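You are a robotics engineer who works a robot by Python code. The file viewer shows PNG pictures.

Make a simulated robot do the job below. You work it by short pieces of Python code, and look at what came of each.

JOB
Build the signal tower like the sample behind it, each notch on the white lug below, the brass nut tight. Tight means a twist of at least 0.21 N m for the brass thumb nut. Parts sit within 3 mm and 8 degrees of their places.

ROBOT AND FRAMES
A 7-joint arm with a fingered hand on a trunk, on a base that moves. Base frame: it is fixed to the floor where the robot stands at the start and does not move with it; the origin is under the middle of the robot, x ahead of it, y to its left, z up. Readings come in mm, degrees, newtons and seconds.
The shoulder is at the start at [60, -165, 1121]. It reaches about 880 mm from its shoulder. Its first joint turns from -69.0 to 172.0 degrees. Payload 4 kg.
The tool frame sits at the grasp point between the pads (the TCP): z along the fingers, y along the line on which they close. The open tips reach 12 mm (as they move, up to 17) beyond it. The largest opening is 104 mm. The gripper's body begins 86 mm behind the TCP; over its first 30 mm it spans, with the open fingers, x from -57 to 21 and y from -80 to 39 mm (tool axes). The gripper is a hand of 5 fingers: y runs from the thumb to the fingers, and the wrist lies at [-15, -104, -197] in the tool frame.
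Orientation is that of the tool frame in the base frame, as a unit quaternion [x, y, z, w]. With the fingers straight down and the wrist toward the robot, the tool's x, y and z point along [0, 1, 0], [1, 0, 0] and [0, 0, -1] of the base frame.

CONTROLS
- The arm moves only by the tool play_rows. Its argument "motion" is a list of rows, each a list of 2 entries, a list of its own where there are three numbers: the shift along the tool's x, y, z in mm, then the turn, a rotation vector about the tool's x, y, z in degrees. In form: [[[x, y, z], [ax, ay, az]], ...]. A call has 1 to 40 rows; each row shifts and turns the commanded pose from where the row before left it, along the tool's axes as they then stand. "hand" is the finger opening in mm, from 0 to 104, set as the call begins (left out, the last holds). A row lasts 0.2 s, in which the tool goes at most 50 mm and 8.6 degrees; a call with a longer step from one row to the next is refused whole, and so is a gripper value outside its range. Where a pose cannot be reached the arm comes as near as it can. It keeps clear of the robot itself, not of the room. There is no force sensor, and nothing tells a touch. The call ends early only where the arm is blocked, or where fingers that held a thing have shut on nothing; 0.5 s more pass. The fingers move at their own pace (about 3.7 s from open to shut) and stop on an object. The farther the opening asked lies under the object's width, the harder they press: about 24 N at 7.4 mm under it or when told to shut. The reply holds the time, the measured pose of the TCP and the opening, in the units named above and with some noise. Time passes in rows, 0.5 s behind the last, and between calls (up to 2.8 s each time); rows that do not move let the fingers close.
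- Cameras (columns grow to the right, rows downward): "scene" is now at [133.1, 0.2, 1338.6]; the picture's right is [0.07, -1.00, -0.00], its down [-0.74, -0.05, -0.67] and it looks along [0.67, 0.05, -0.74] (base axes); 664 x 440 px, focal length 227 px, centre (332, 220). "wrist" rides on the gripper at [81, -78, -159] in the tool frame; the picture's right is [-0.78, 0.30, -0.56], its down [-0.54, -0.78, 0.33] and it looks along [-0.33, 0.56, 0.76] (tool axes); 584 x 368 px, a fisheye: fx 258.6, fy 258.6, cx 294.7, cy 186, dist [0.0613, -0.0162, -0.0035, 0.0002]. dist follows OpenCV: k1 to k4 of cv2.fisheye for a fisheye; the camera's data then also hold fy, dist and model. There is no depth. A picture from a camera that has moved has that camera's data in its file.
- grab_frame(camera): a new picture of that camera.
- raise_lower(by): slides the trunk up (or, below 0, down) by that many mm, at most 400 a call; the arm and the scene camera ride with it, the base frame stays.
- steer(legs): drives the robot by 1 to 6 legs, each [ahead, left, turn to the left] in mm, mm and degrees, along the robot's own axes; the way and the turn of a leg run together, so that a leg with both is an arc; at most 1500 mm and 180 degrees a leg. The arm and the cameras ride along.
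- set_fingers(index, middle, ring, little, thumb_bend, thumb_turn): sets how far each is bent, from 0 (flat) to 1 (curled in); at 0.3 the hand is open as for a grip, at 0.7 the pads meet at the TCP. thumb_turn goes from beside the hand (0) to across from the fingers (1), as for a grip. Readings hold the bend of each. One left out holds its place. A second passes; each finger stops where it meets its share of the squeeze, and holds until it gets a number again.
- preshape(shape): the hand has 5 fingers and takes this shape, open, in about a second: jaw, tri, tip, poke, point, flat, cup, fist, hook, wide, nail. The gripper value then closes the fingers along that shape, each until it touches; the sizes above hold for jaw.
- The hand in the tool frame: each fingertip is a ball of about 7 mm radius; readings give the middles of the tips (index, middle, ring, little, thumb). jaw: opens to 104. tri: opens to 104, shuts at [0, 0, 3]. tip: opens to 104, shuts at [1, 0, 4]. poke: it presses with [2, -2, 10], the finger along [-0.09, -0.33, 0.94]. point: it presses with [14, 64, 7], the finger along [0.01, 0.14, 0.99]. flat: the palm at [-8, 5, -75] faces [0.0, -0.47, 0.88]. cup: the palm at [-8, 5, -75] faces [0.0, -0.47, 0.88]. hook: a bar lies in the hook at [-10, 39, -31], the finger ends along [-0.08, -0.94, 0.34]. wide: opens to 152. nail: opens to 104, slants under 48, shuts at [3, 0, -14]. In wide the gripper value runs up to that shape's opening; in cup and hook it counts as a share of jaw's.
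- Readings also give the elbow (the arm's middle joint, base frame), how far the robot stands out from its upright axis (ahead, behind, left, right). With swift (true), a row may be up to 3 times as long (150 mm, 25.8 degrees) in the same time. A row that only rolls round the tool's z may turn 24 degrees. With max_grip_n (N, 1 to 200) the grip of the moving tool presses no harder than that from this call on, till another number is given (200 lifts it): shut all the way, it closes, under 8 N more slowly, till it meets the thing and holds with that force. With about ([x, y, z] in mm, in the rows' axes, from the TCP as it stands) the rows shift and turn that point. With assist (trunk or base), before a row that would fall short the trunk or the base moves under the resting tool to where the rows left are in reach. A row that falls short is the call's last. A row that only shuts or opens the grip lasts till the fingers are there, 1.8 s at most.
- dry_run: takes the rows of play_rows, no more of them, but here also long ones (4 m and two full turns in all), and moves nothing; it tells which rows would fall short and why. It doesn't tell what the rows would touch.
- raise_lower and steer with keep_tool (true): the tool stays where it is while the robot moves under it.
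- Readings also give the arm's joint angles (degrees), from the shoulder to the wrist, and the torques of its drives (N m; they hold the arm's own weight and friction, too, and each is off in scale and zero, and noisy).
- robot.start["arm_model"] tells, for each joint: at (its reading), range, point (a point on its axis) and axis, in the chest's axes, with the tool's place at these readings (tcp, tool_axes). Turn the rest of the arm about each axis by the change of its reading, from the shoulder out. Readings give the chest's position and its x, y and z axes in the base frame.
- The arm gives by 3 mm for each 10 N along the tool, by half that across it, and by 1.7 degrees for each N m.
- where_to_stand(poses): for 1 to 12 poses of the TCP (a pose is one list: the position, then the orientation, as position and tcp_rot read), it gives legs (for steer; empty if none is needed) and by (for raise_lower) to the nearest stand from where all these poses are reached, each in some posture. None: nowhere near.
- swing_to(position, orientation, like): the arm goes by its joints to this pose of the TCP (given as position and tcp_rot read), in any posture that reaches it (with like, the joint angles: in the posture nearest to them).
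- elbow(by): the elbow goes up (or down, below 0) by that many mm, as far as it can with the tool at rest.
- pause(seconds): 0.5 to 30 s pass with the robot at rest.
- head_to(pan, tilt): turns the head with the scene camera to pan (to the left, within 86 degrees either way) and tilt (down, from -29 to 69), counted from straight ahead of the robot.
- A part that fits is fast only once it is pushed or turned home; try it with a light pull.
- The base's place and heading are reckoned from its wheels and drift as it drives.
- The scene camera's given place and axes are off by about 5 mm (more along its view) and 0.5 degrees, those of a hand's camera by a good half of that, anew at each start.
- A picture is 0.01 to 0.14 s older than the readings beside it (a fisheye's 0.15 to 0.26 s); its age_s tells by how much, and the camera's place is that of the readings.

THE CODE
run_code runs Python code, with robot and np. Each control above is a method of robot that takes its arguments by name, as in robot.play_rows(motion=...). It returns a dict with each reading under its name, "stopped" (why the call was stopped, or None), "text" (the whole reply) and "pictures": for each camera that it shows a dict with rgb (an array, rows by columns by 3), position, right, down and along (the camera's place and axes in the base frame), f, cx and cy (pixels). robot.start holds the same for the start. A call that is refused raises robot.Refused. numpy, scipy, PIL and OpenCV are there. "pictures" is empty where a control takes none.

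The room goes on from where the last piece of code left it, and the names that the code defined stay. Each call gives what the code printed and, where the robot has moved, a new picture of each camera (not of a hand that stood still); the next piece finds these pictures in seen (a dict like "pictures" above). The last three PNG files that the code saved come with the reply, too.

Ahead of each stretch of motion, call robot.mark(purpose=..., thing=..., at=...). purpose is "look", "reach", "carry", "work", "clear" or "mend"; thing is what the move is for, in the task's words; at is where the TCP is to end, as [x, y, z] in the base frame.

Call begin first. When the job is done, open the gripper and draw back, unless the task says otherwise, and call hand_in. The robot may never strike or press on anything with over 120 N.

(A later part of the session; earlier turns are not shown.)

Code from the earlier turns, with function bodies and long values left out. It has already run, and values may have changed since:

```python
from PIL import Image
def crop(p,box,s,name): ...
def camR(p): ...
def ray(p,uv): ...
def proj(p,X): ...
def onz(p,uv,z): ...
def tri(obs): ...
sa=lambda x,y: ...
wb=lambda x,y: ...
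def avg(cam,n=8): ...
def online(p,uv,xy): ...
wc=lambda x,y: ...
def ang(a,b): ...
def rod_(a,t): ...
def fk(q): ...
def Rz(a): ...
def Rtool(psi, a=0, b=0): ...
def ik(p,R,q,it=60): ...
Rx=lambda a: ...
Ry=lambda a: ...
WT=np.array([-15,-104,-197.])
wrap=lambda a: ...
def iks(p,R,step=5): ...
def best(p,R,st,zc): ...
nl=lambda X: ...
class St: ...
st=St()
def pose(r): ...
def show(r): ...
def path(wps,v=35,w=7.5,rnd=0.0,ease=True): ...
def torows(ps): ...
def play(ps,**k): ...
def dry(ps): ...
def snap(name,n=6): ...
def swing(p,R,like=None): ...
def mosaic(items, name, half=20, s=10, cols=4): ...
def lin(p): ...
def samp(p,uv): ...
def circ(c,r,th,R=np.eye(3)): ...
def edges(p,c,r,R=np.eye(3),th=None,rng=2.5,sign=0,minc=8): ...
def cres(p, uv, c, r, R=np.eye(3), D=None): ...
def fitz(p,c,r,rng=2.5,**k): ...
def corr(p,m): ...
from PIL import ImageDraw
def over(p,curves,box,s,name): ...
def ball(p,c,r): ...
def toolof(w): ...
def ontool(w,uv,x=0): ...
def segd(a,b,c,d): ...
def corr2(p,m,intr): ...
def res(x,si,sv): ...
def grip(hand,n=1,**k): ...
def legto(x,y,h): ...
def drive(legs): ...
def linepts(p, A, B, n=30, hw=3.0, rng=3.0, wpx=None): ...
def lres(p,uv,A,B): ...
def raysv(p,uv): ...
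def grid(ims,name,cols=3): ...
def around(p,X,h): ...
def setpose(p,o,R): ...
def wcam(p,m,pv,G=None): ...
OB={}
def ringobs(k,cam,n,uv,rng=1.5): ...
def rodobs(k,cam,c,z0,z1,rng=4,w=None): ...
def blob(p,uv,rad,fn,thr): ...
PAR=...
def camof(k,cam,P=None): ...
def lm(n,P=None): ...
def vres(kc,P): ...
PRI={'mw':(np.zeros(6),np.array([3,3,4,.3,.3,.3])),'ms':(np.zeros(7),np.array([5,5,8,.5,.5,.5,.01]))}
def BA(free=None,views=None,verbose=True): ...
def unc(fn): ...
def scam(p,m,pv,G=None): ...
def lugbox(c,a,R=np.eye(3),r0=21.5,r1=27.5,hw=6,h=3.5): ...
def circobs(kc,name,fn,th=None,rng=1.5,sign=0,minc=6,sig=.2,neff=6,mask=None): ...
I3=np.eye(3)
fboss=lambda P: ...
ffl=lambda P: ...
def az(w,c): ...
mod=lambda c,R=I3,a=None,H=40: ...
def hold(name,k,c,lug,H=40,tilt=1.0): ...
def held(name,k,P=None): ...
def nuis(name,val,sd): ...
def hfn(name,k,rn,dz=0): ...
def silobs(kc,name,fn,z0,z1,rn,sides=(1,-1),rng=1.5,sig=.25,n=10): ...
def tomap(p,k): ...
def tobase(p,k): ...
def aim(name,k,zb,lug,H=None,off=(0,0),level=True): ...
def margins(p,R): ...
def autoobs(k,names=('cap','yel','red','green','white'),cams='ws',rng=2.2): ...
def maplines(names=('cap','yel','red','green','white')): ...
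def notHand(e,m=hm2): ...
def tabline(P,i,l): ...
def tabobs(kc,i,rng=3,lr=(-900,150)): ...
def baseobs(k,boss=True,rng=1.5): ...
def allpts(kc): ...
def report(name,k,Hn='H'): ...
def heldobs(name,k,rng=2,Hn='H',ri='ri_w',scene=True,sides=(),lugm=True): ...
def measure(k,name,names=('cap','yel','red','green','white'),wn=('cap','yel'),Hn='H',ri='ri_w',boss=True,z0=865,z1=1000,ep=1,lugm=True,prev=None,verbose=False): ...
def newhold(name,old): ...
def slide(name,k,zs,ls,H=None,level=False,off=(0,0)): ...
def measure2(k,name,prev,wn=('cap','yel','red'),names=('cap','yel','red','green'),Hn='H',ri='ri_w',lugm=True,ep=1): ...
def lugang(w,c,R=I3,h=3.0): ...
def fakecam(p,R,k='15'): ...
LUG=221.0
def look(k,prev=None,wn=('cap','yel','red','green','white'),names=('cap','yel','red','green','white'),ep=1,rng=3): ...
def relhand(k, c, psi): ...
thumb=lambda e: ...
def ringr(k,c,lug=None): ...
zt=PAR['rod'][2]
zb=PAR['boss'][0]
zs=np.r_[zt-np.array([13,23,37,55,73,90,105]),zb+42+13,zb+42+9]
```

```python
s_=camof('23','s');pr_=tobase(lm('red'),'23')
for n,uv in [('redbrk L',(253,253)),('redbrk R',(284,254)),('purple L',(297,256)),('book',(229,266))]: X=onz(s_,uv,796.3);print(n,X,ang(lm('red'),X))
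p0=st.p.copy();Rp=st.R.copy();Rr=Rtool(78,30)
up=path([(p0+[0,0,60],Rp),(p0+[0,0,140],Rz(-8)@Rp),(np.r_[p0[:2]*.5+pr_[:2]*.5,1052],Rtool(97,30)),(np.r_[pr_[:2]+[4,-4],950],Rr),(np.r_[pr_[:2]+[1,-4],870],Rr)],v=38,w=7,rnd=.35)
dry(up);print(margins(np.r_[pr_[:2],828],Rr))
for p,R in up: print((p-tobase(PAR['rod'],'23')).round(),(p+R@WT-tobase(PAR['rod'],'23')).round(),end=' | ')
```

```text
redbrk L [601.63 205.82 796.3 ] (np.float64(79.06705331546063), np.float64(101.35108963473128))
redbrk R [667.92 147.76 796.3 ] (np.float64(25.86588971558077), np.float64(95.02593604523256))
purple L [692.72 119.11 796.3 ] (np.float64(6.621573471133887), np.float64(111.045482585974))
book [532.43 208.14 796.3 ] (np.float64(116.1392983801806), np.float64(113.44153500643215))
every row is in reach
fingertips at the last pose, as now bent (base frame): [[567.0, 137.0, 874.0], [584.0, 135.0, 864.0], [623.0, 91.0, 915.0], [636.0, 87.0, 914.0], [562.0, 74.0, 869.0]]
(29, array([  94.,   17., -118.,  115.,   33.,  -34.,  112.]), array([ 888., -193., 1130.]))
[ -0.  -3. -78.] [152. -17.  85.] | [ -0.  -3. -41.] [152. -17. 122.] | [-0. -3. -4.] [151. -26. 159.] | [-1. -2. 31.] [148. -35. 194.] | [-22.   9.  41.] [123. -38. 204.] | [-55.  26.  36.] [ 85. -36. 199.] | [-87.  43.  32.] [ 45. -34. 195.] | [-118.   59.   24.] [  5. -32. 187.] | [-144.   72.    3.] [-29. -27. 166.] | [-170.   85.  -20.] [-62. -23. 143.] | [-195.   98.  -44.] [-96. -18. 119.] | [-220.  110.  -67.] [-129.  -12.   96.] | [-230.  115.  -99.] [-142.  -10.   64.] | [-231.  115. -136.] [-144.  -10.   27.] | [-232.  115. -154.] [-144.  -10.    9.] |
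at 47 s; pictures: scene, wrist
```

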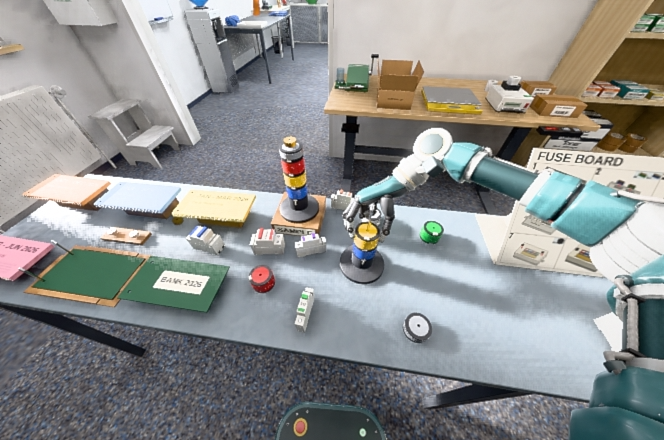

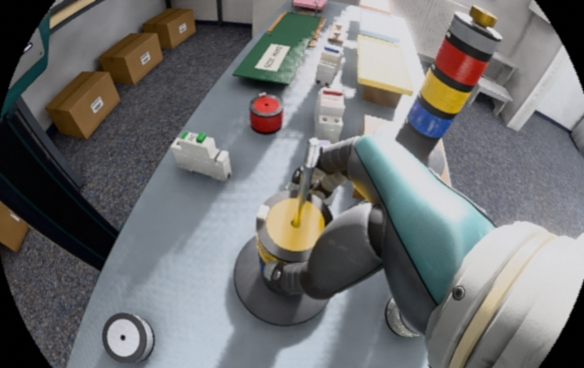

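```python
Rr=Rtool(75,20)
up=path([(p0+[0,0,60],Rp),(p0+[0,0,138],Rz(-8)@Rp),(np.r_[p0[:2]*.5+pr_[:2]*.5,1045],Rtool(95,24)),(np.r_[pr_[:2]+[4,-4],945],Rr),(np.r_[pr_[:2]+[0,-4],870],Rr)],v=38,w=7,rnd=.35)
dry(up+[(np.r_[pr_[:2],826],Rr)])
robot.mark(purpose='clear',thing='yellow module',at=[float(x) for x in p0.round()])
r=grip(76)
robot.mark(purpose='reach',thing='red module',at=[float(pr_[0]),float(pr_[1]),827])
r=play(up)
look('24',wn=('red',),names=('cap','red','green'))
print(relhand('24',lm('red'),75),ringr('24',lm('red'),164))
```

```text
every row is in reach
fingertips at the last pose, as now bent (base frame): [[567.0, 141.0, 828.0], [586.0, 138.0, 821.0], [613.0, 95.0, 880.0], [626.0, 90.0, 881.0], [560.0, 79.0, 825.0]]
t 48.9 stopped None p [803.7 -11.4 928.2] dp [-0.15  2.33  0.16] dr [-0.01  0.48  0.01] w 75.1
  q [89.0, 44.2, -93.2, 88.9, 134.7, -72.6, -34.4] tq [12.66, -0.85, 4.66, 0.78, 1.02, 0.14, -0.05] elb [940.3, -348.3, 1114.5] chest [445.4, -312.2, 1119.9] xyh [444.9, -311.9, 46.8]
[[8.3, 44.4, 3.9], [-8.6, 45.3, 3.8], [-25.1, -6.7, -55.5], [-36.8, -7.6, -62.9], [-0.3, -45.3, 3.4]]
t 52.4 stopped None p [564.7 104.5 871.7] dp [-6.5   0.66  1.7 ] dr [0.   0.22 0.3 ] w 75.3
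  q [105.0, 10.0, -116.1, 118.7, 45.0, -45.0, 112.7] tq [10.84, 0.4, 3.74, 0.17, -0.58, 0.01, 0.01] elb [858.4, -171.5, 1198.5] chest [443.6, -312.6, 1119.3] xyh [444.9, -311.9, 46.8]
w red bad [ 2.9 -1.3] 20.9 0.34 46 | 
s cap ok [ 0. -0.] 20.9 0.09 48 | s red ok [ 0.2 -0.1] 21.3 0.21 26 | s green ok [ 0. -0.] 20.9 0.15 43 | 
chi2 4.8 n (52, 14)
w red bad [ 1.4 -0.6] 20.9 0.34 46 | 
chi2 4.9 n (52, 14)
('24', 'w') [-0.53 -0.48  0.15 -0.09  0.13  0.12  0.07] +- [0.63 0.64 0.69 0.14 0.13 0.12 0.2 ] ('rms', np.float64(0.2))
('24', 's') [-0.02  0.01 -0.04 -0.01 -0.01 -0.    0.  ] +- [0.51 0.53 0.51 0.05 0.05 0.07 1.  ] ('rms', np.float64(0.2))
[  6.62  -5.18 -32.87] (array([583.69, 106.97, 838.17]), np.float64(20.9936763221137), np.float64(0.0933976216191433))
at 52 s; pictures: scene, wrist, a.png
```

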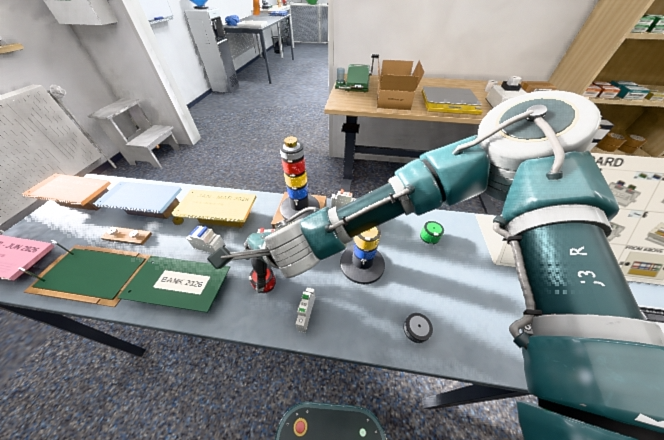

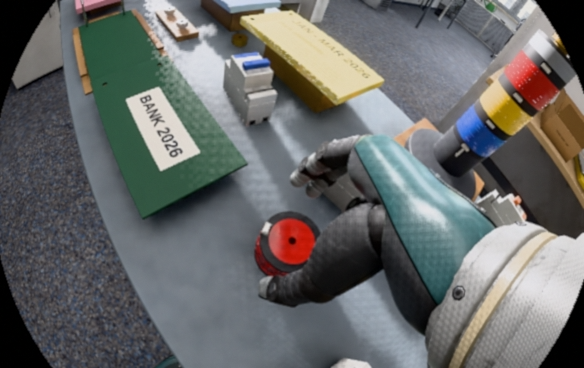

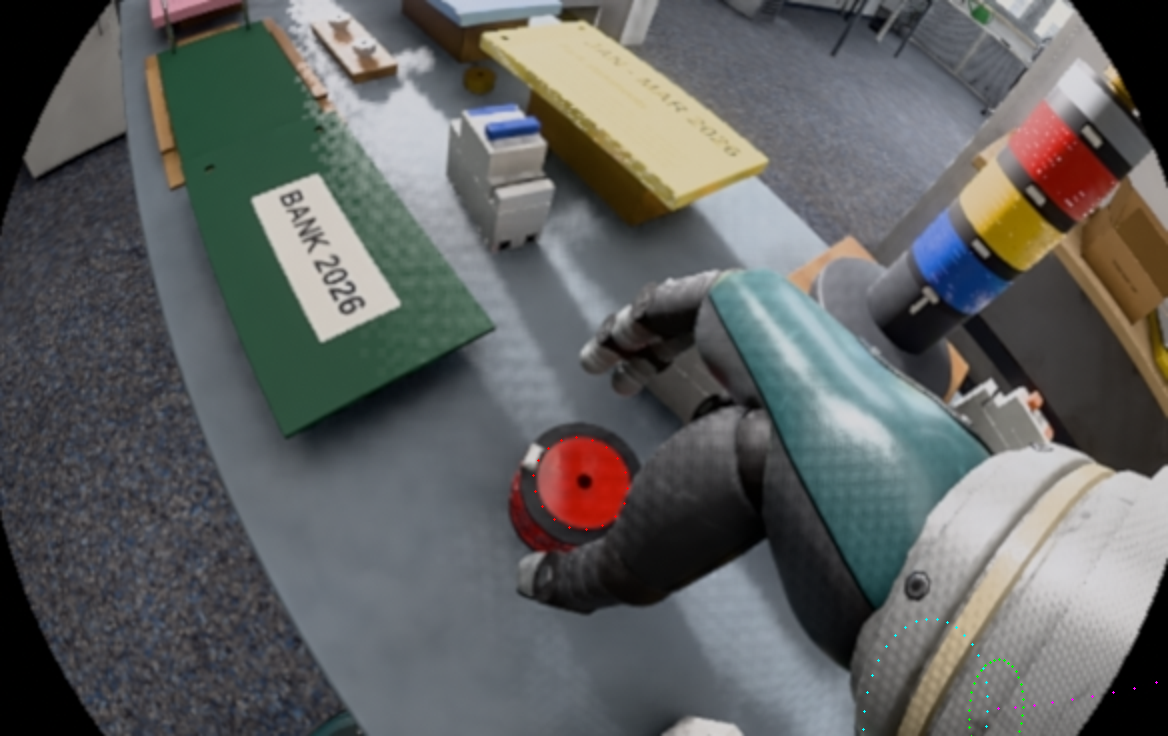

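```python
c=ringr('24',lm('red'),164)[0];OB['24','w']['red']=(proj(camof('24','w'),c),.15);BA(free=[('24','w')],views=[('24','w')])
REF=np.array([2.8,.2,11.5])
d=Rz(75)@(relhand('24',lm('red'),75)-REF);pg=st.p+d;print(d)
r=play(path([(pg+[0,0,24],Rr),(pg,Rr)],v=17,rnd=.3))
look('25',wn=(),names=('cap','green'))
c=ringr('25',lm('red'),164)[0];OB['25','w']['red']=(proj(camof('25','w'),c),.15);BA(free=[('25','w')],views=[('25','w')])
print(relhand('25',lm('red'),75),ringr('25',lm('red'),164),lugang(camof('25','w'),lm('red')))
```

```text
chi2 12.9 n (41, 7)
('24', 'w') [-1.38 -0.32 -1.36 -0.14  0.12  0.1   0.12] +- [0.49 0.48 0.44 0.11 0.12 0.12 0.19] ('rms', np.float64(0.3))
[  6.99   2.3  -42.75]
t 53.7 stopped None p [576.1 108.2 829.8] dp [-2.09  2.06  2.55] dr [0.   0.22 0.3 ] w 75.3
  q [96.8, 11.7, -116.2, 116.0, 39.2, -46.0, 109.7] tq [11.69, -0.26, 3.99, 0.67, -0.59, 0.11, 0.04] elb [872.5, -170.6, 1146.3] chest [443.6, -311.8, 1118.2] xyh [444.9, -311.9, 46.8]

s cap ok [ 0. -0.] 20.9 0.1 48 | s green ok [0. 0.] 20.8 0.3 26 | 
chi2 2.2 n (45, 14)

chi2 2.1 n (45, 14)
('25', 'w') [-0.19 -0.18  0.08 -0.02  0.05  0.06 -0.08] +- [0.62 0.63 0.69 0.14 0.13 0.12 0.21] ('rms', np.float64(0.3))
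('25', 's') [-0.02  0.02 -0.01 -0.   -0.    0.    0.  ] +- [0.53 0.53 0.57 0.06 0.06 0.09 1.  ] ('rms', np.float64(0.0))
Traceback (most recent call last):
  File "code58", line 6, in <module>
    look('25',wn=(),names=('cap','green'))
    ~~~~^^^^^^^^^^^^^^^^^^^^^^^^^^^^^^^^^^
  File "code48", line 12, in look
    over(camof(k,'w'),maplines(wn),(0,0,584,368),2,'a.png')
                      ~~~~~~~~^^^^
  File "code38", line 20, in maplines
    return [np.vstack([circ(lm(n),21,TH36[::2]) for n in names]),circ(*fboss(PAR)[:2],TH36),circ(*ffl(PAR)[:2],TH36),np.array([PAR['rod']-[0,0,z] for z in range(0,169,12)])]
            ~~~~~~~~~^^^^^^^^^^^^^^^^^^^^^^^^^^^^^^^^^^^^^^^^^^^
ValueError: need at least one array to concatenate
at 54 s; pictures: scene, wrist
```

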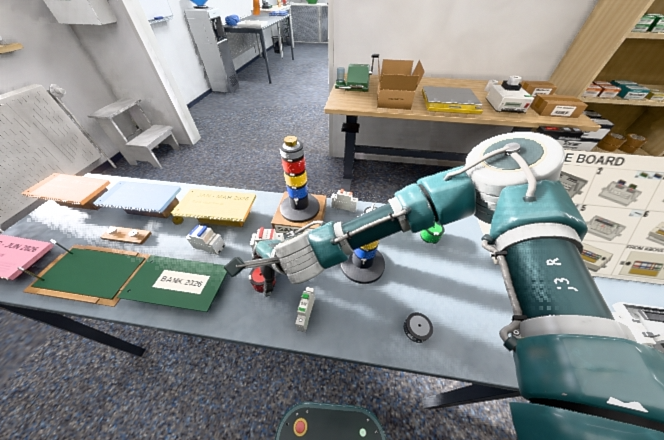

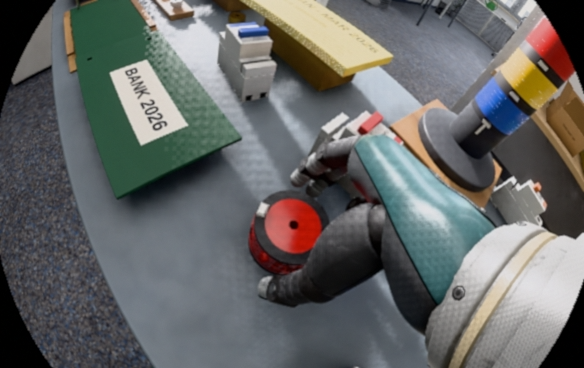

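```python
c=ringr('25',onz(camof('25','w'),(293,225),838.2),164)[0];OB['25','w']['red']=(proj(camof('25','w'),c),.15);BA(free=[('25','w')],views=[('25','w')])
print(relhand('25',lm('red'),75),ringr('25',lm('red'),164),lugang(camof('25','w'),lm('red')),ringr('24',lm('red'),164))
over(camof('25','w'),mod(lm('red'),I3,164,42),(230,100,420,320),5,'a.png');
```

```text
chi2 20.4 n (36, 7)
('25', 'w') [-2.12  1.2  -1.38  0.1   0.12  0.08  0.07] +- [0.43 0.44 0.41 0.12 0.12 0.12 0.2 ] ('rms', np.float64(0.3))
[ 1.07  2.23 10.95] (array([582.5 , 106.32, 838.17]), np.float64(20.820384336985985), np.float64(0.09455404951418969)) (np.float64(164.2), np.float64(24.5)) (array([582.51, 106.37, 838.17]), np.float64(20.823546350032995), np.float64(0.08839209662180218))
at 54 s; pictures: a.png
```

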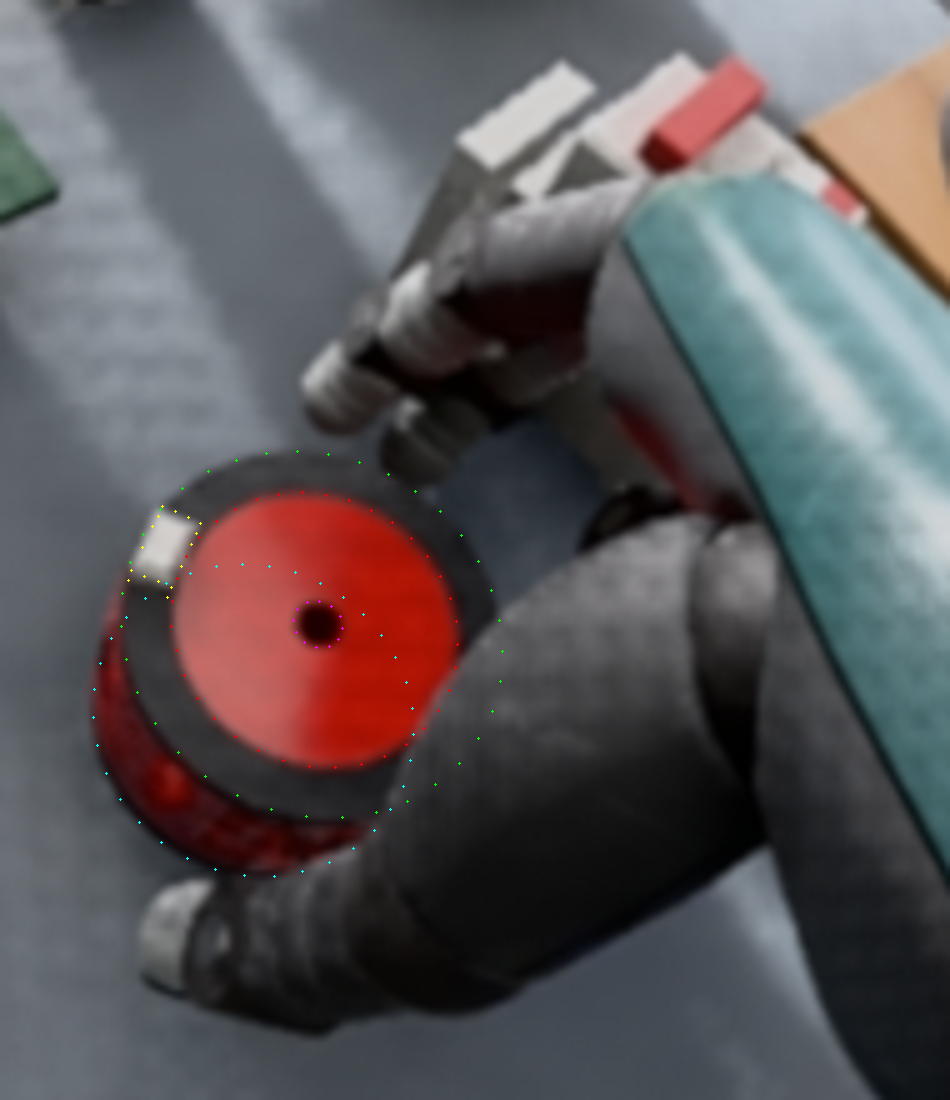

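```python
nuis('ri_r',20.8,.06)
d=Rz(75)@np.array([-1,1.6,0]);r=play([(st.p+d,Rr)]+[(st.p+d,Rr)]*6,hand=0,max_grip_n=12);print(r['fingertips'])
look('26',wn=('white',),names=('cap','green'))
PAR['26','w']=PAR['25','w'].copy()
w=camof('26','w');c26,rr,_=ringr('26',onz(w,(295,222),lm('red')[2]),164);la=lugang(w,c26);print(c26,rr,la,relhand('26',c26,75))
over(w,mod(c26,I3,la[0],42),(230,140,400,320),5,'a.png');
```

```text
t 55.6 stopped None p [574.5 107.  829.7] dp [-1.88  1.41  2.45] dr [0.   0.22 0.3 ] w 47.7
  q [96.6, 11.5, -116.1, 116.1, 39.0, -46.3, 109.9] tq [11.34, -0.52, 4.29, 0.79, -0.51, 0.08, 0.0] elb [871.4, -172.1, 1148.0] chest [443.5, -311.7, 1118.2] xyh [444.9, -311.9, 46.8]
[[8.1, 28.8, 4.0], [-8.4, 29.2, 3.8], [-24.6, -6.4, -61.2], [-36.0, -8.4, -66.9], [0.1, -33.6, 3.0]]
w white bad [-61.1 302. ] 7027.9 nan 0 | 
s cap ok [ 0.  -0.1] 20.9 0.1 48 | s green bad [-0.4 -0.4] 21.9 0.23 23 | 
chi2 3.7 n (42, 14)
w white bad [-63.3 303.4] 6371.5 nan 0 | 
chi2 3.5 n (41, 14)
('26', 'w') [-0.51 -0.46  0.21 -0.07  0.12  0.09  0.12] +- [0.62 0.63 0.69 0.14 0.13 0.12 0.22] ('rms', np.float64(0.2))
('26', 's') [-0.01  0.04 -0.01 -0.01 -0.    0.    0.  ] +- [0.53 0.53 0.58 0.06 0.06 0.09 1.  ] ('rms', np.float64(0.0))
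[582.73 107.16 838.17] 20.567822330272413 (np.float64(165.5), np.float64(25.0)) [ 1.35  0.64 12.89]
at 56 s; pictures: scene, wrist, a.png
```

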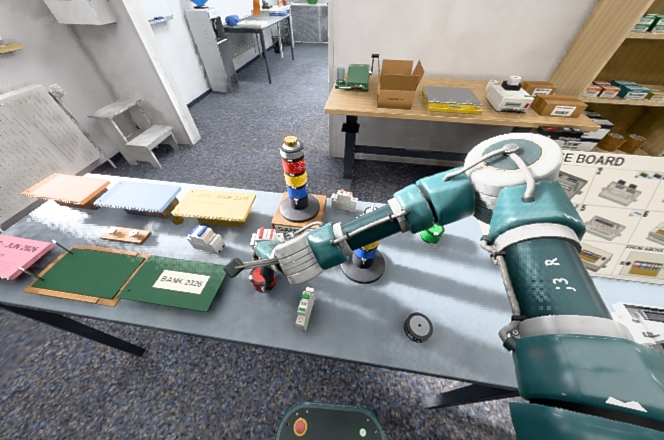

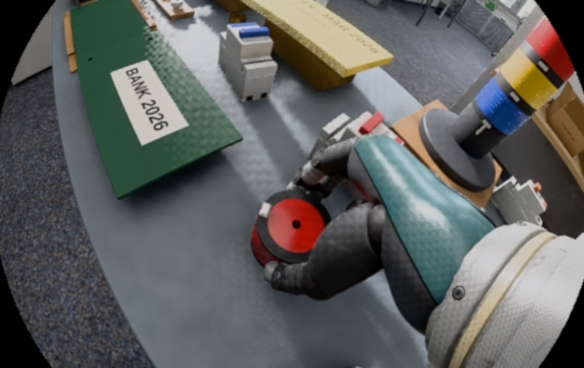

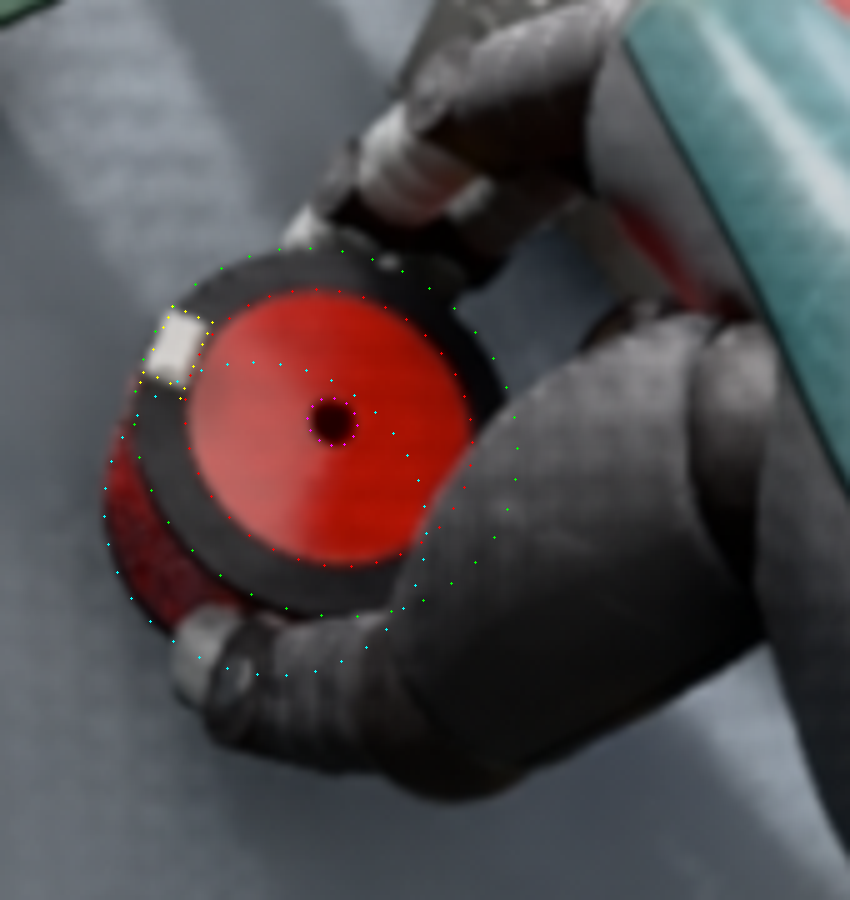

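```python
PAR['26','w'][:3]-=(c26-w['position'])*(20.8/rr-1)
print(ringr('26',c26,165));hold('hr','26',c26,165.3);PRI['hr']=(np.zeros(5),np.array([2,2,1,1,1]))
pt,Rt=aim('hr','26',zt+9,LUG);print(pt)
robot.mark(purpose='carry',thing='red module',at=[float(x) for x in aim('hr','26',zb+84,LUG)[0].round()])
pt=pt+[-3.5,-1,0]
p0=st.p.copy();u=(p0-pt)*[1,1,0];u/=np.linalg.norm(u)
ps=path([(p0+[-3,-3,95],st.R),(pt+u*110+[0,0,8],Rz(-20)@Rt),(pt,Rt)],v=36,w=7,rnd=.4);dry(ps)
for p,R in ps: print((p-pt).round(),(p+R@WT-tobase(PAR['rod'],'23')).round(),end=' | ')
r=play(ps)
measure('27','hr',names=('cap','green'),wn=('cap','white'),ri='ri_r',boss=False,z0=945,z1=1000)
over(camof('27','w'),maplines(('cap','white')),(0,0,584,368),2,'b.png');
```

```text
(array([582.74, 107.16, 838.17]), np.float64(20.802138049954824), np.float64(0.07327222273162777))
[ 809.21   -8.82 1063.98]
every row is in reach
fingertips at the last pose, as now bent (base frame): [[779.0, 8.0, 1064.0], [791.0, 20.0, 1058.0], [844.0, 17.0, 1113.0], [854.0, 24.0, 1114.0], [827.0, -34.0, 1061.0]]
[-230.  115. -219.] [-176.   -5.    0.] | [-231.  114. -185.] [-177.   -7.   35.] | [-230.  112. -151.] [-177.   -8.   69.] | [-215.  105. -123.] [-153.  -11.   97.] | [-194.   94.  -98.] [-119.  -15.  121.] | [-171.   84.  -74.] [-86. -17. 146.] | [-149.   73.  -49.] [-54. -18. 171.] | [-127.   63.  -24.] [-23. -19. 195.] | [-105.   52.   -1.] [  8. -18. 219.] | [-77.  39.   6.] [ 42. -20. 226.] | [-46.  23.   4.] [ 79. -22. 224.] | [-15.   8.   1.] [114. -24. 221.] | [-0.  0. -0.] [131. -24. 220.] | t 58.7 stopped None p [ 805.9   -7.  1063.7] dp [ 0.19  2.82 -0.28] dr [ 0.05  0.29 -0.08] w 47.0
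  q [104.6, 43.7, -89.9, 90.1, 136.7, -79.2, -29.9] tq [12.18, -2.44, 4.28, -0.64, 0.82, 0.33, 0.09] elb [934.7, -350.0, 1184.9] chest [445.5, -313.9, 1121.2] xyh [444.9, -311.9, 46.8]
w cap ok [-0.2  0.3] 20.9 0.07 48 | w white ok [-0.1  0.1] 21.3 0.25 47 | 
s cap ok [-0. -0.] 21.0 0.1 48 | s green ok [-0. -0.] 21.0 0.17 43 | 
chi2 1.4 n (87, 14)
27 s rod 37 0.29 [815.6  -11.85 945.  ] [ 815.46  -11.67 1000.  ]
chi2 75.2 n (370, 19)
27 s rod 37 0.29 [815.6  -11.85 945.  ] [ 815.45  -11.64 1000.  ]
chi2 709.4 n (5461, 429)
hr [-0.05  0.97  0.39  0.12 -0.8 ] +- [0.07 0.21 0.44 0.4  0.4 ] 
('27', 'w') [ 0.48  0.22  0.05  0.05 -0.03 -0.06  0.02] +- [0.52 0.49 0.4  0.1  0.08 0.11 0.17] ('rms', np.float64(0.3))
bottom-tip [0.68 3.65 6.77] +- [0.39 0.48 0.57] tilt [0.53 0.06] +- [0.4  0.43] lug 220.7
{'wcap': 0.3, 'wwhite': 0.4, 'wtab0': 1.0, 'wfl': 1.2, 'wh_in': 3.3, 'wh_hole': 1.7, 'scap': 0.2, 'sgreen': 0.2, 'stab1': 0.9, 'sfl': 1.4, 'sh_in': 1.3, 'sh_bot': 0.8, 'srod': 2.1}
at 59 s; pictures: scene, wrist, a.png, b.png
```

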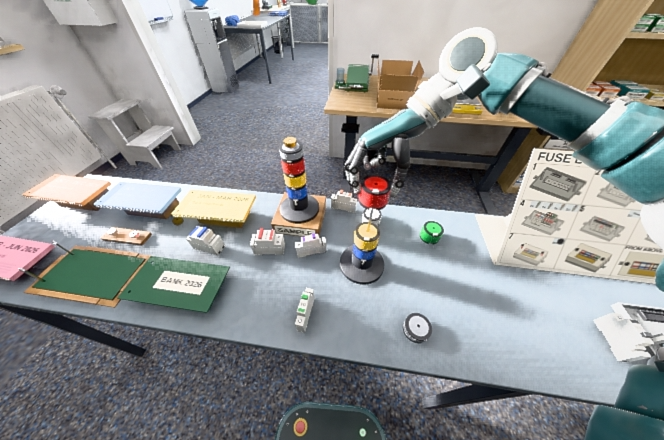

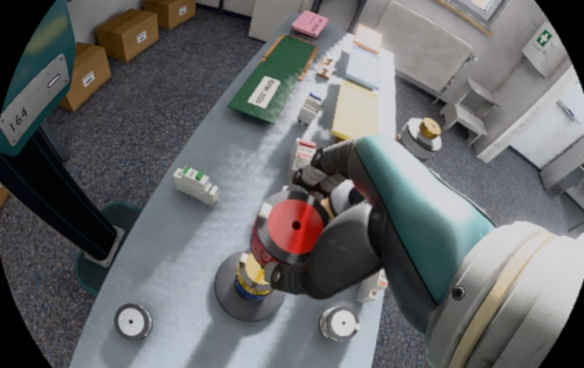

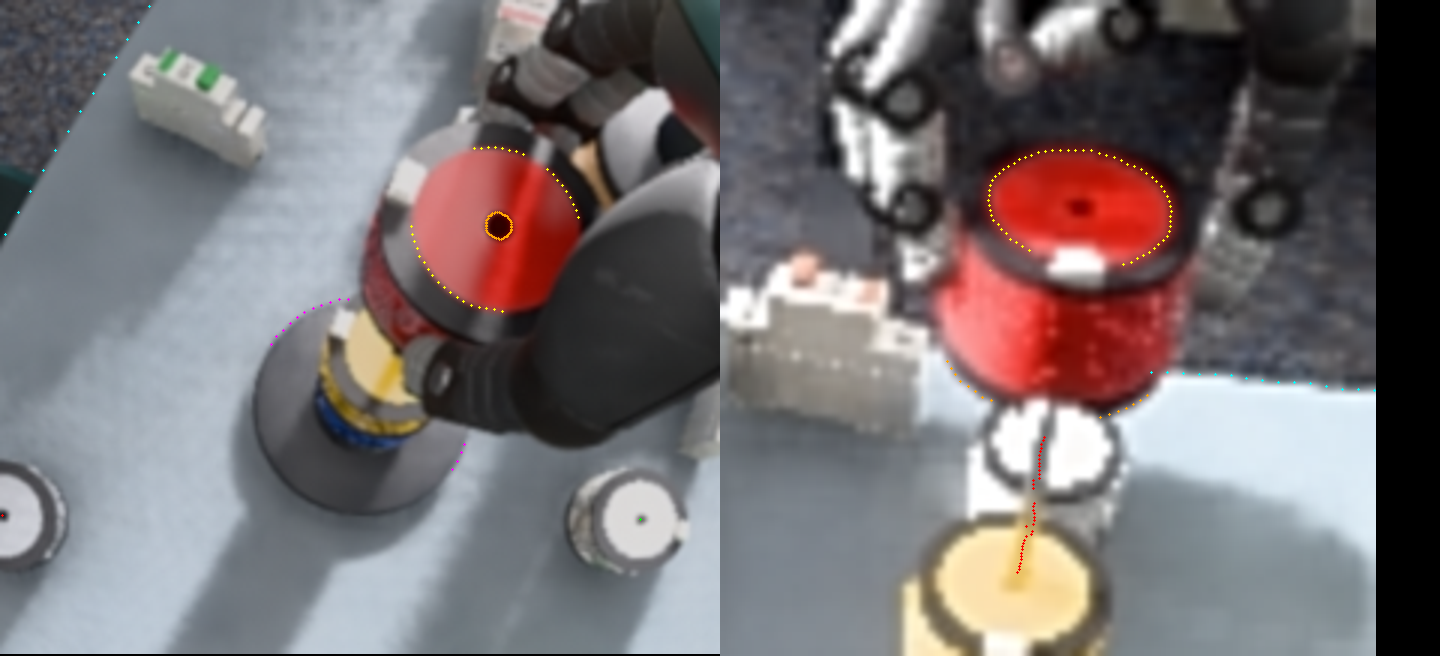

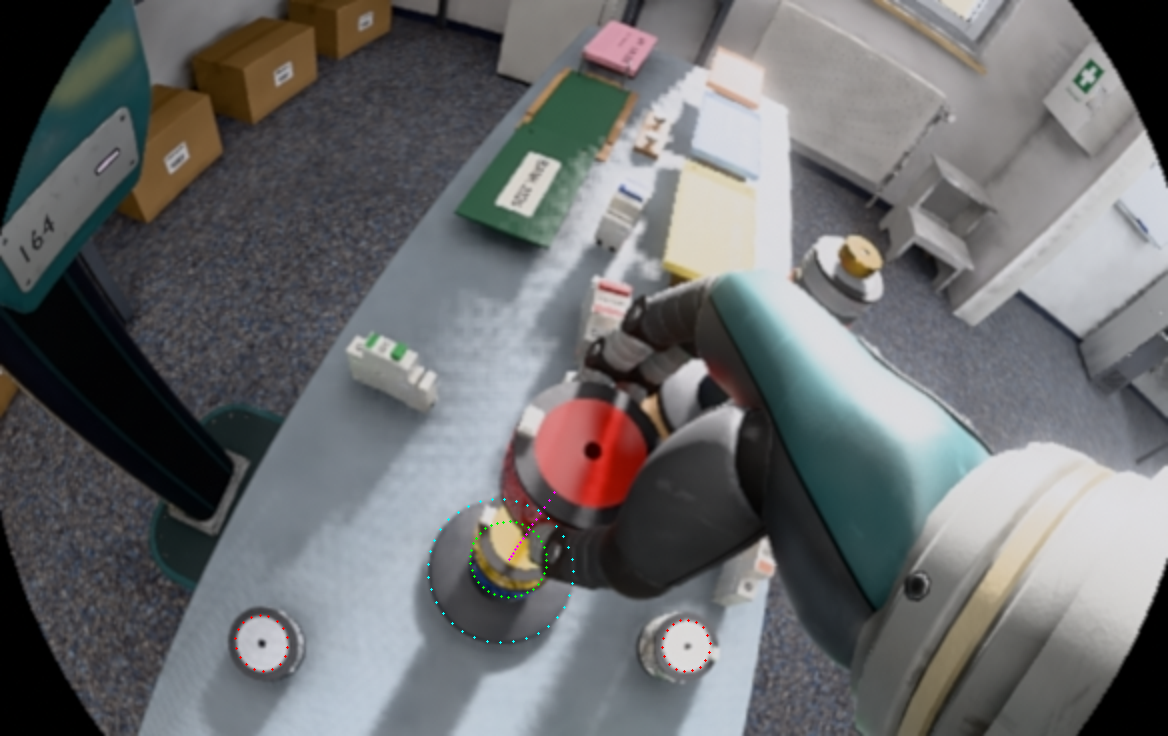

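```python
zt=PAR['rod'][2];zb=PAR['boss'][0]
r=play(slide('hr','27',zt+np.array([5,2.8]),[LUG]*2))
measure('28','hr',names=('cap','green'),wn=('cap','white'),ri='ri_r',boss=False,z0=945,z1=995,prev='27');
```

```text
t 59.3 stopped None p [ 804.7  -11.4 1061.7] dp [-0.33  2.07  1.69] dr [0.05 0.19 0.07] w 47.0
  q [104.2, 44.2, -89.8, 90.9, 136.6, -79.1, -30.2] tq [12.17, -1.85, 4.38, -0.09, 0.87, 0.44, 0.04] elb [935.9, -351.3, 1182.3] chest [445.5, -314.0, 1121.2] xyh [444.9, -311.9, 46.8]
w cap ok [-0.3 -0.2] 20.8 0.08 48 | w white ok [-0.3 -0.2] 21.2 0.19 47 | 
s cap ok [ 0. -0.] 21.0 0.11 48 | s green ok [-0. -0.] 20.9 0.18 43 | 
chi2 2.4 n (87, 14)
28 s rod 37 0.28 [815.36 -11.7  945.  ] [815.43 -11.8  995.  ]
chi2 51.6 n (371, 19)
28 s rod 38 0.29 [815.33 -11.67 945.  ] [815.44 -11.82 995.  ]
chi2 733.4 n (5825, 443)
hr [-0.07  0.91  0.27 -0.08 -0.86] +- [0.06 0.17 0.36 0.32 0.3 ] 
('28', 'w') [ 0.34  0.16 -0.06  0.06 -0.11 -0.09  0.  ] +- [0.5  0.48 0.38 0.1  0.08 0.11 0.16] ('rms', np.float64(0.3))
bottom-tip [-0.39 -0.16  3.74] +- [0.34 0.41 0.53] tilt [0.6  0.02] +- [0.3  0.34] lug 221.2
{'wcap': 0.3, 'wwhite': 0.1, 'wtab0': 0.9, 'wfl': 1.0, 'wh_in': 2.9, 'wh_hole': 1.7, 'scap': 0.1, 'sgreen': 0.1, 'stab1': 0.8, 'sfl': 1.2, 'sh_in': 1.4, 'sh_bot': 1.4, 'srod': 1.8}
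at 59 s; pictures: scene, wrist, a.png
```

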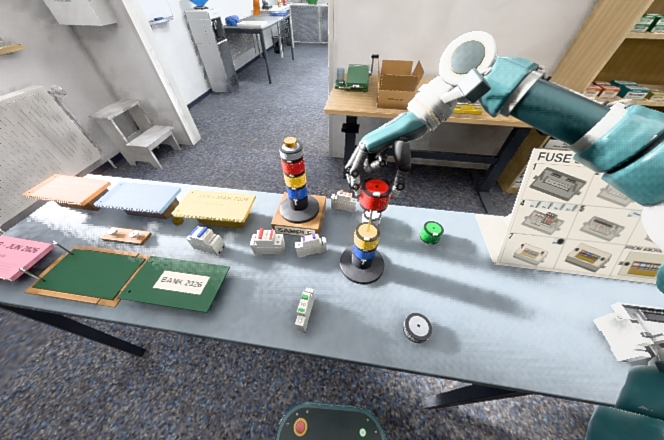

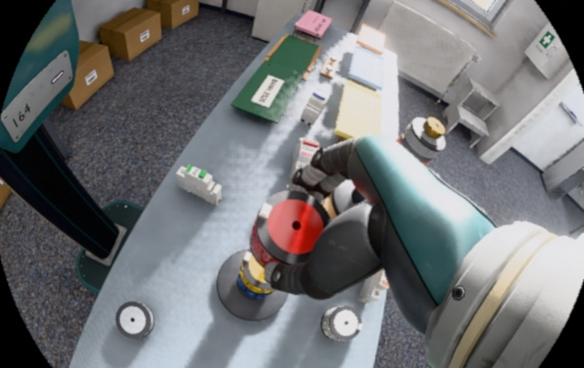

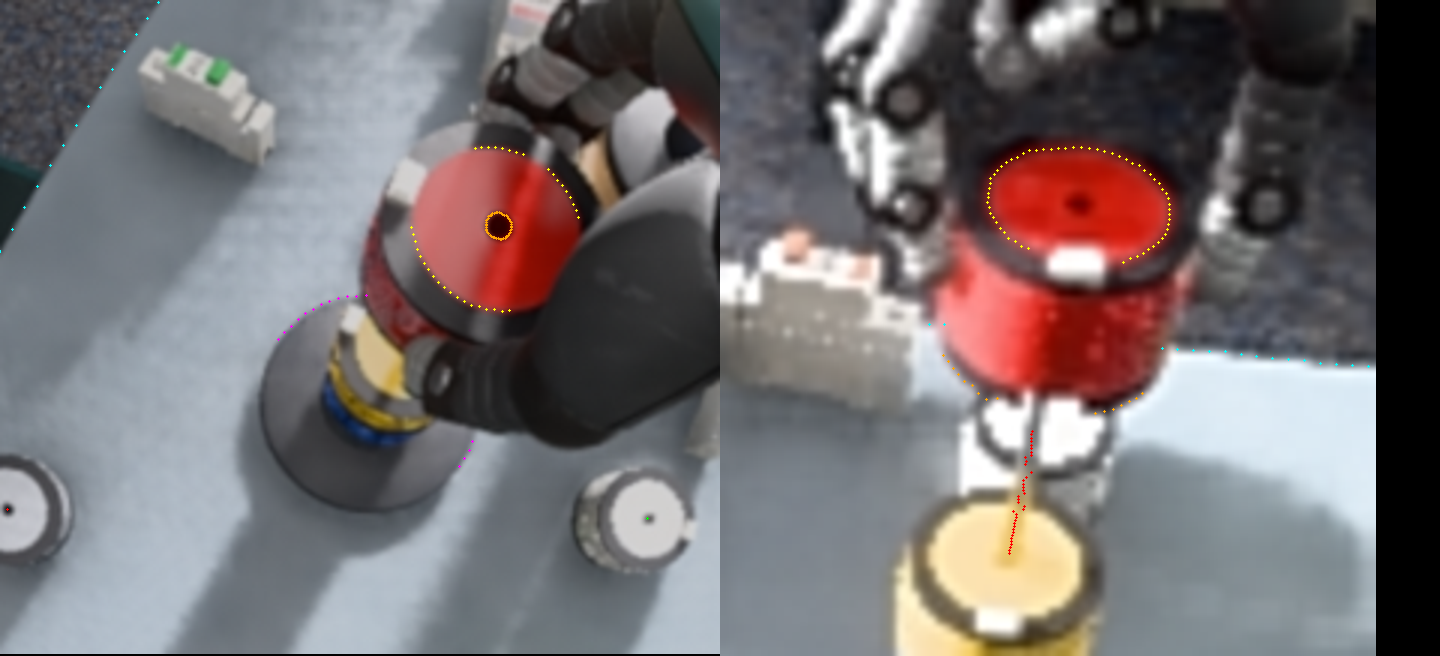

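```python
r=play(slide('hr','28',zt-np.array([-1.5,1,4,7]),[LUG]*4))
newhold('hr2','hr')
measure2('29','hr2','28',wn=('cap','white'),names=('cap','green'),ri='ri_r');
```

```text
t 60.6 stopped None p [ 805.2  -10.8 1050.9] dp [-0.22  2.51  1.28] dr [0.12 0.34 0.27] w 47.0
  q [103.1, 44.5, -89.9, 91.3, 135.9, -78.4, -30.7] tq [11.97, -2.54, 4.76, -0.3, 0.99, 0.24, -0.02] elb [935.9, -350.4, 1177.9] chest [445.5, -314.0, 1121.2] xyh [444.9, -311.9, 46.8]
w cap ok [0.2 0.9] 20.8 0.07 48 | w white ok [0.4 1.1] 21.1 0.25 48 | 
s cap ok [-0.  -0.1] 20.9 0.11 48 | s green ok [-0. -0.] 20.9 0.16 43 | 
chi2 2.4 n (87, 14)
chi2 61.5 n (228, 19)
chi2 30.7 n (226, 19)
hr2 [-0.05  0.91  0.26 -0.15 -0.77] +- [0.09 0.21 0.47 0.44 0.44] 
bottom-tip [ 0.36 -0.4  -7.23] +- [0.4  0.56 0.44] tilt [ 0.74 -0.08] +- [0.44 0.46] lug 221.2
{'wcap': 0.2, 'wwhite': 0.8, 'wtab0': 0.9, 'wfl': 2.3, 'wh_in': 5.8, 'scap': 0.2, 'sgreen': 0.3, 'sfl': 1.2, 'sh_in': 1.4}
top over boss 202.26 top xy [ 0.9  -0.46]
at 61 s; pictures: scene, wrist, a.png
```

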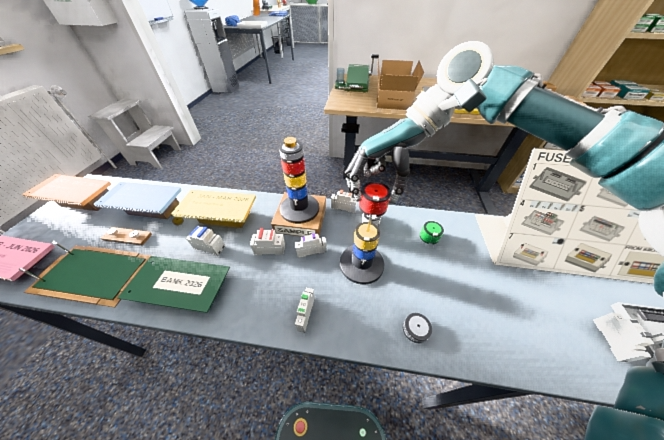

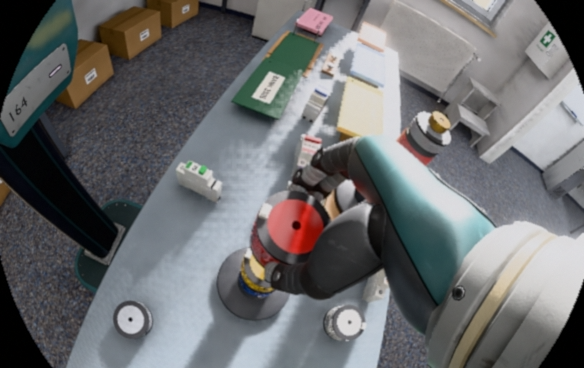

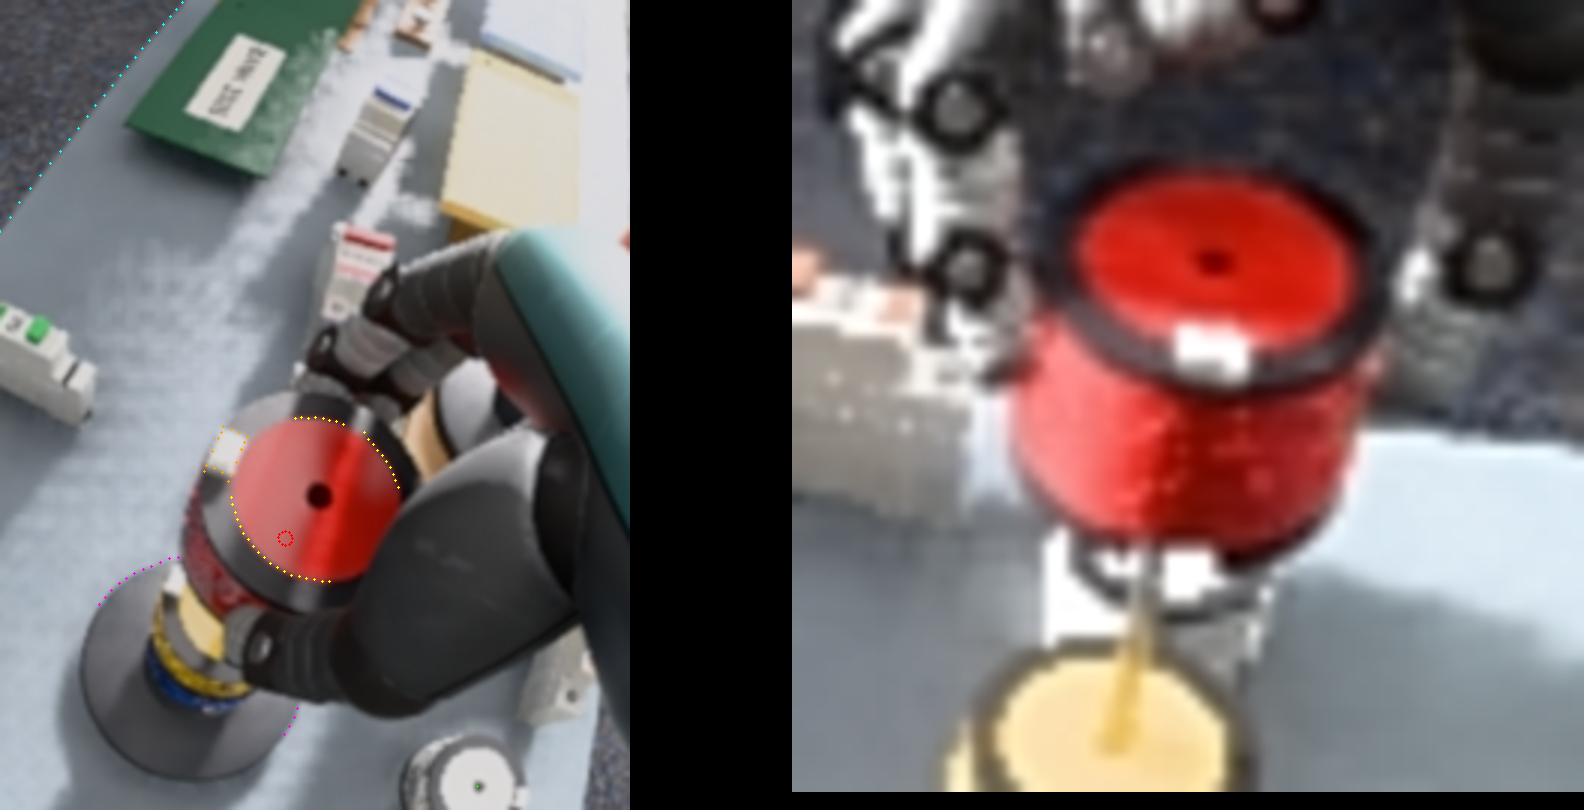

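```python
print(lugang(camof('29','w'),held('hr2','29')[0]))
zs=zb+84+np.array([71,62,49,35,22,12,6.5,3,.5,-.8])
r=play(slide('hr2','29',zs,[LUG]*10,off=(-.1,-.3)))
newhold('hr3','hr2')
measure2('30','hr3','29',wn=('cap','white'),names=('cap','green'),ri='ri_r');print(lugang(camof('30','w'),held('hr3','30')[0]))
```

```text
(np.float64(220.8), np.float64(26.5))
t 62.8 stopped None p [803.5 -10.4 973. ] dp [-1.45  2.81  0.31] dr [ 0.12  0.43 -0.06] w 47.0
  q [97.0, 46.0, -94.1, 94.5, 132.3, -70.9, -34.9] tq [11.9, -1.36, 4.46, 0.04, 0.76, 0.05, -0.03] elb [944.9, -359.6, 1149.7] chest [445.3, -314.0, 1121.4] xyh [444.9, -311.9, 46.8]
w cap ok [ 1.2 -0.5] 20.7 0.06 48 | w white ok [ 0.4 -0.5] 21.0 0.25 48 | 
s cap ok [0.  0.1] 21.0 0.1 48 | s green ok [0.  0.1] 20.9 0.17 43 | 
chi2 2.0 n (78, 14)
chi2 47.2 n (211, 19)
chi2 35.4 n (213, 19)
hr3 [ 0.01  0.81  0.16  0.08 -0.56] +- [0.08 0.21 0.46 0.45 0.46] 
bottom-tip [ -0.17  -0.2  -83.59] +- [0.38 0.54 0.45] tilt [ 0.5 -0. ] +- [0.46 0.47] lug 220.7
{'wcap': 0.6, 'wwhite': 0.6, 'wtab0': 1.1, 'wfl': 0.9, 'wh_in': 4.9, 'scap': 0.2, 'sgreen': 0.2, 'sfl': 1.3, 'sh_in': 3.7}
top over boss 125.91 top xy [ 0.2 -0.2]
(np.float64(220.2), np.float64(26.5))
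at 63 s; pictures: scene, wrist, a.png
```

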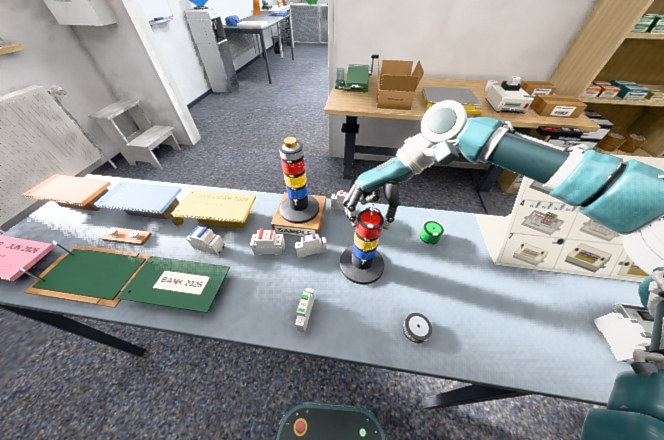

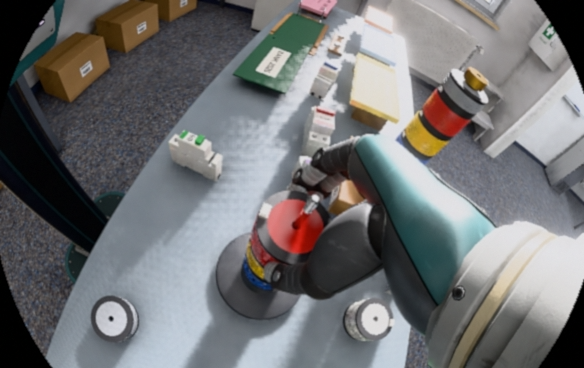

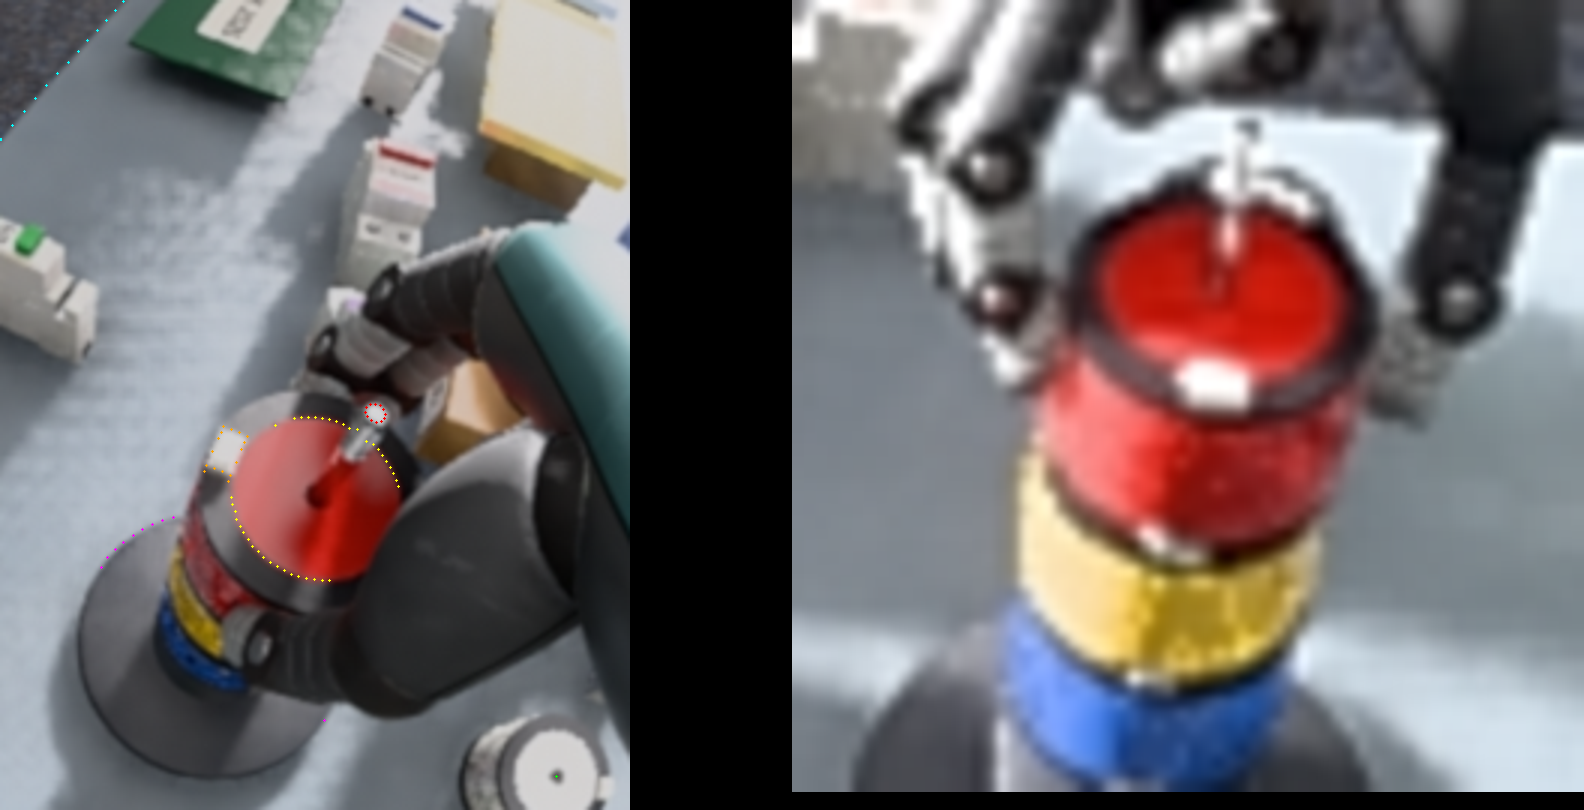

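```python
def unwrap(w,c,H,R=I3,th=np.arange(150,340,.25),r=28,z0=-4,z1=8):
    zs=np.arange(z0,H+z1,.25);uv=np.array([proj(w,circ(c-R[:,2]*z,r,th,R)) for z in zs]);a=samp(w,uv)
    im=Image.fromarray((255*(a/255)**.75).astype(np.uint8));d=ImageDraw.Draw(im)
    for t in range(int(np.ceil(th[0]/10)*10),int(th[-1]),10): x=(t-th[0])*4;d.line((x,0,x,6),fill='red');d.text((x-8,6),str(t),fill='red')
    d.line((0,(H-z0)*4,20,(H-z0)*4),fill='red');return im
print(PAR['zc']-PAR['zm']+42)
ims=[unwrap(camof(k,c),lm('cap'),26) for k,c in[('0','w'),('6','w'),('7','w'),('1','w'),('17','w')]]
A=np.mean([np.array(unwrap(camof(k,'s'),lm('cap'),26),float) for k in['9','10','11','12','13','14','15','16','17','19','20','22','27','28','30']],0);ims.append(Image.fromarray(A.astype(np.uint8)))
grid(ims,'a.png',2)
```

```text
[26.19]
at 63 s; pictures: a.png
```

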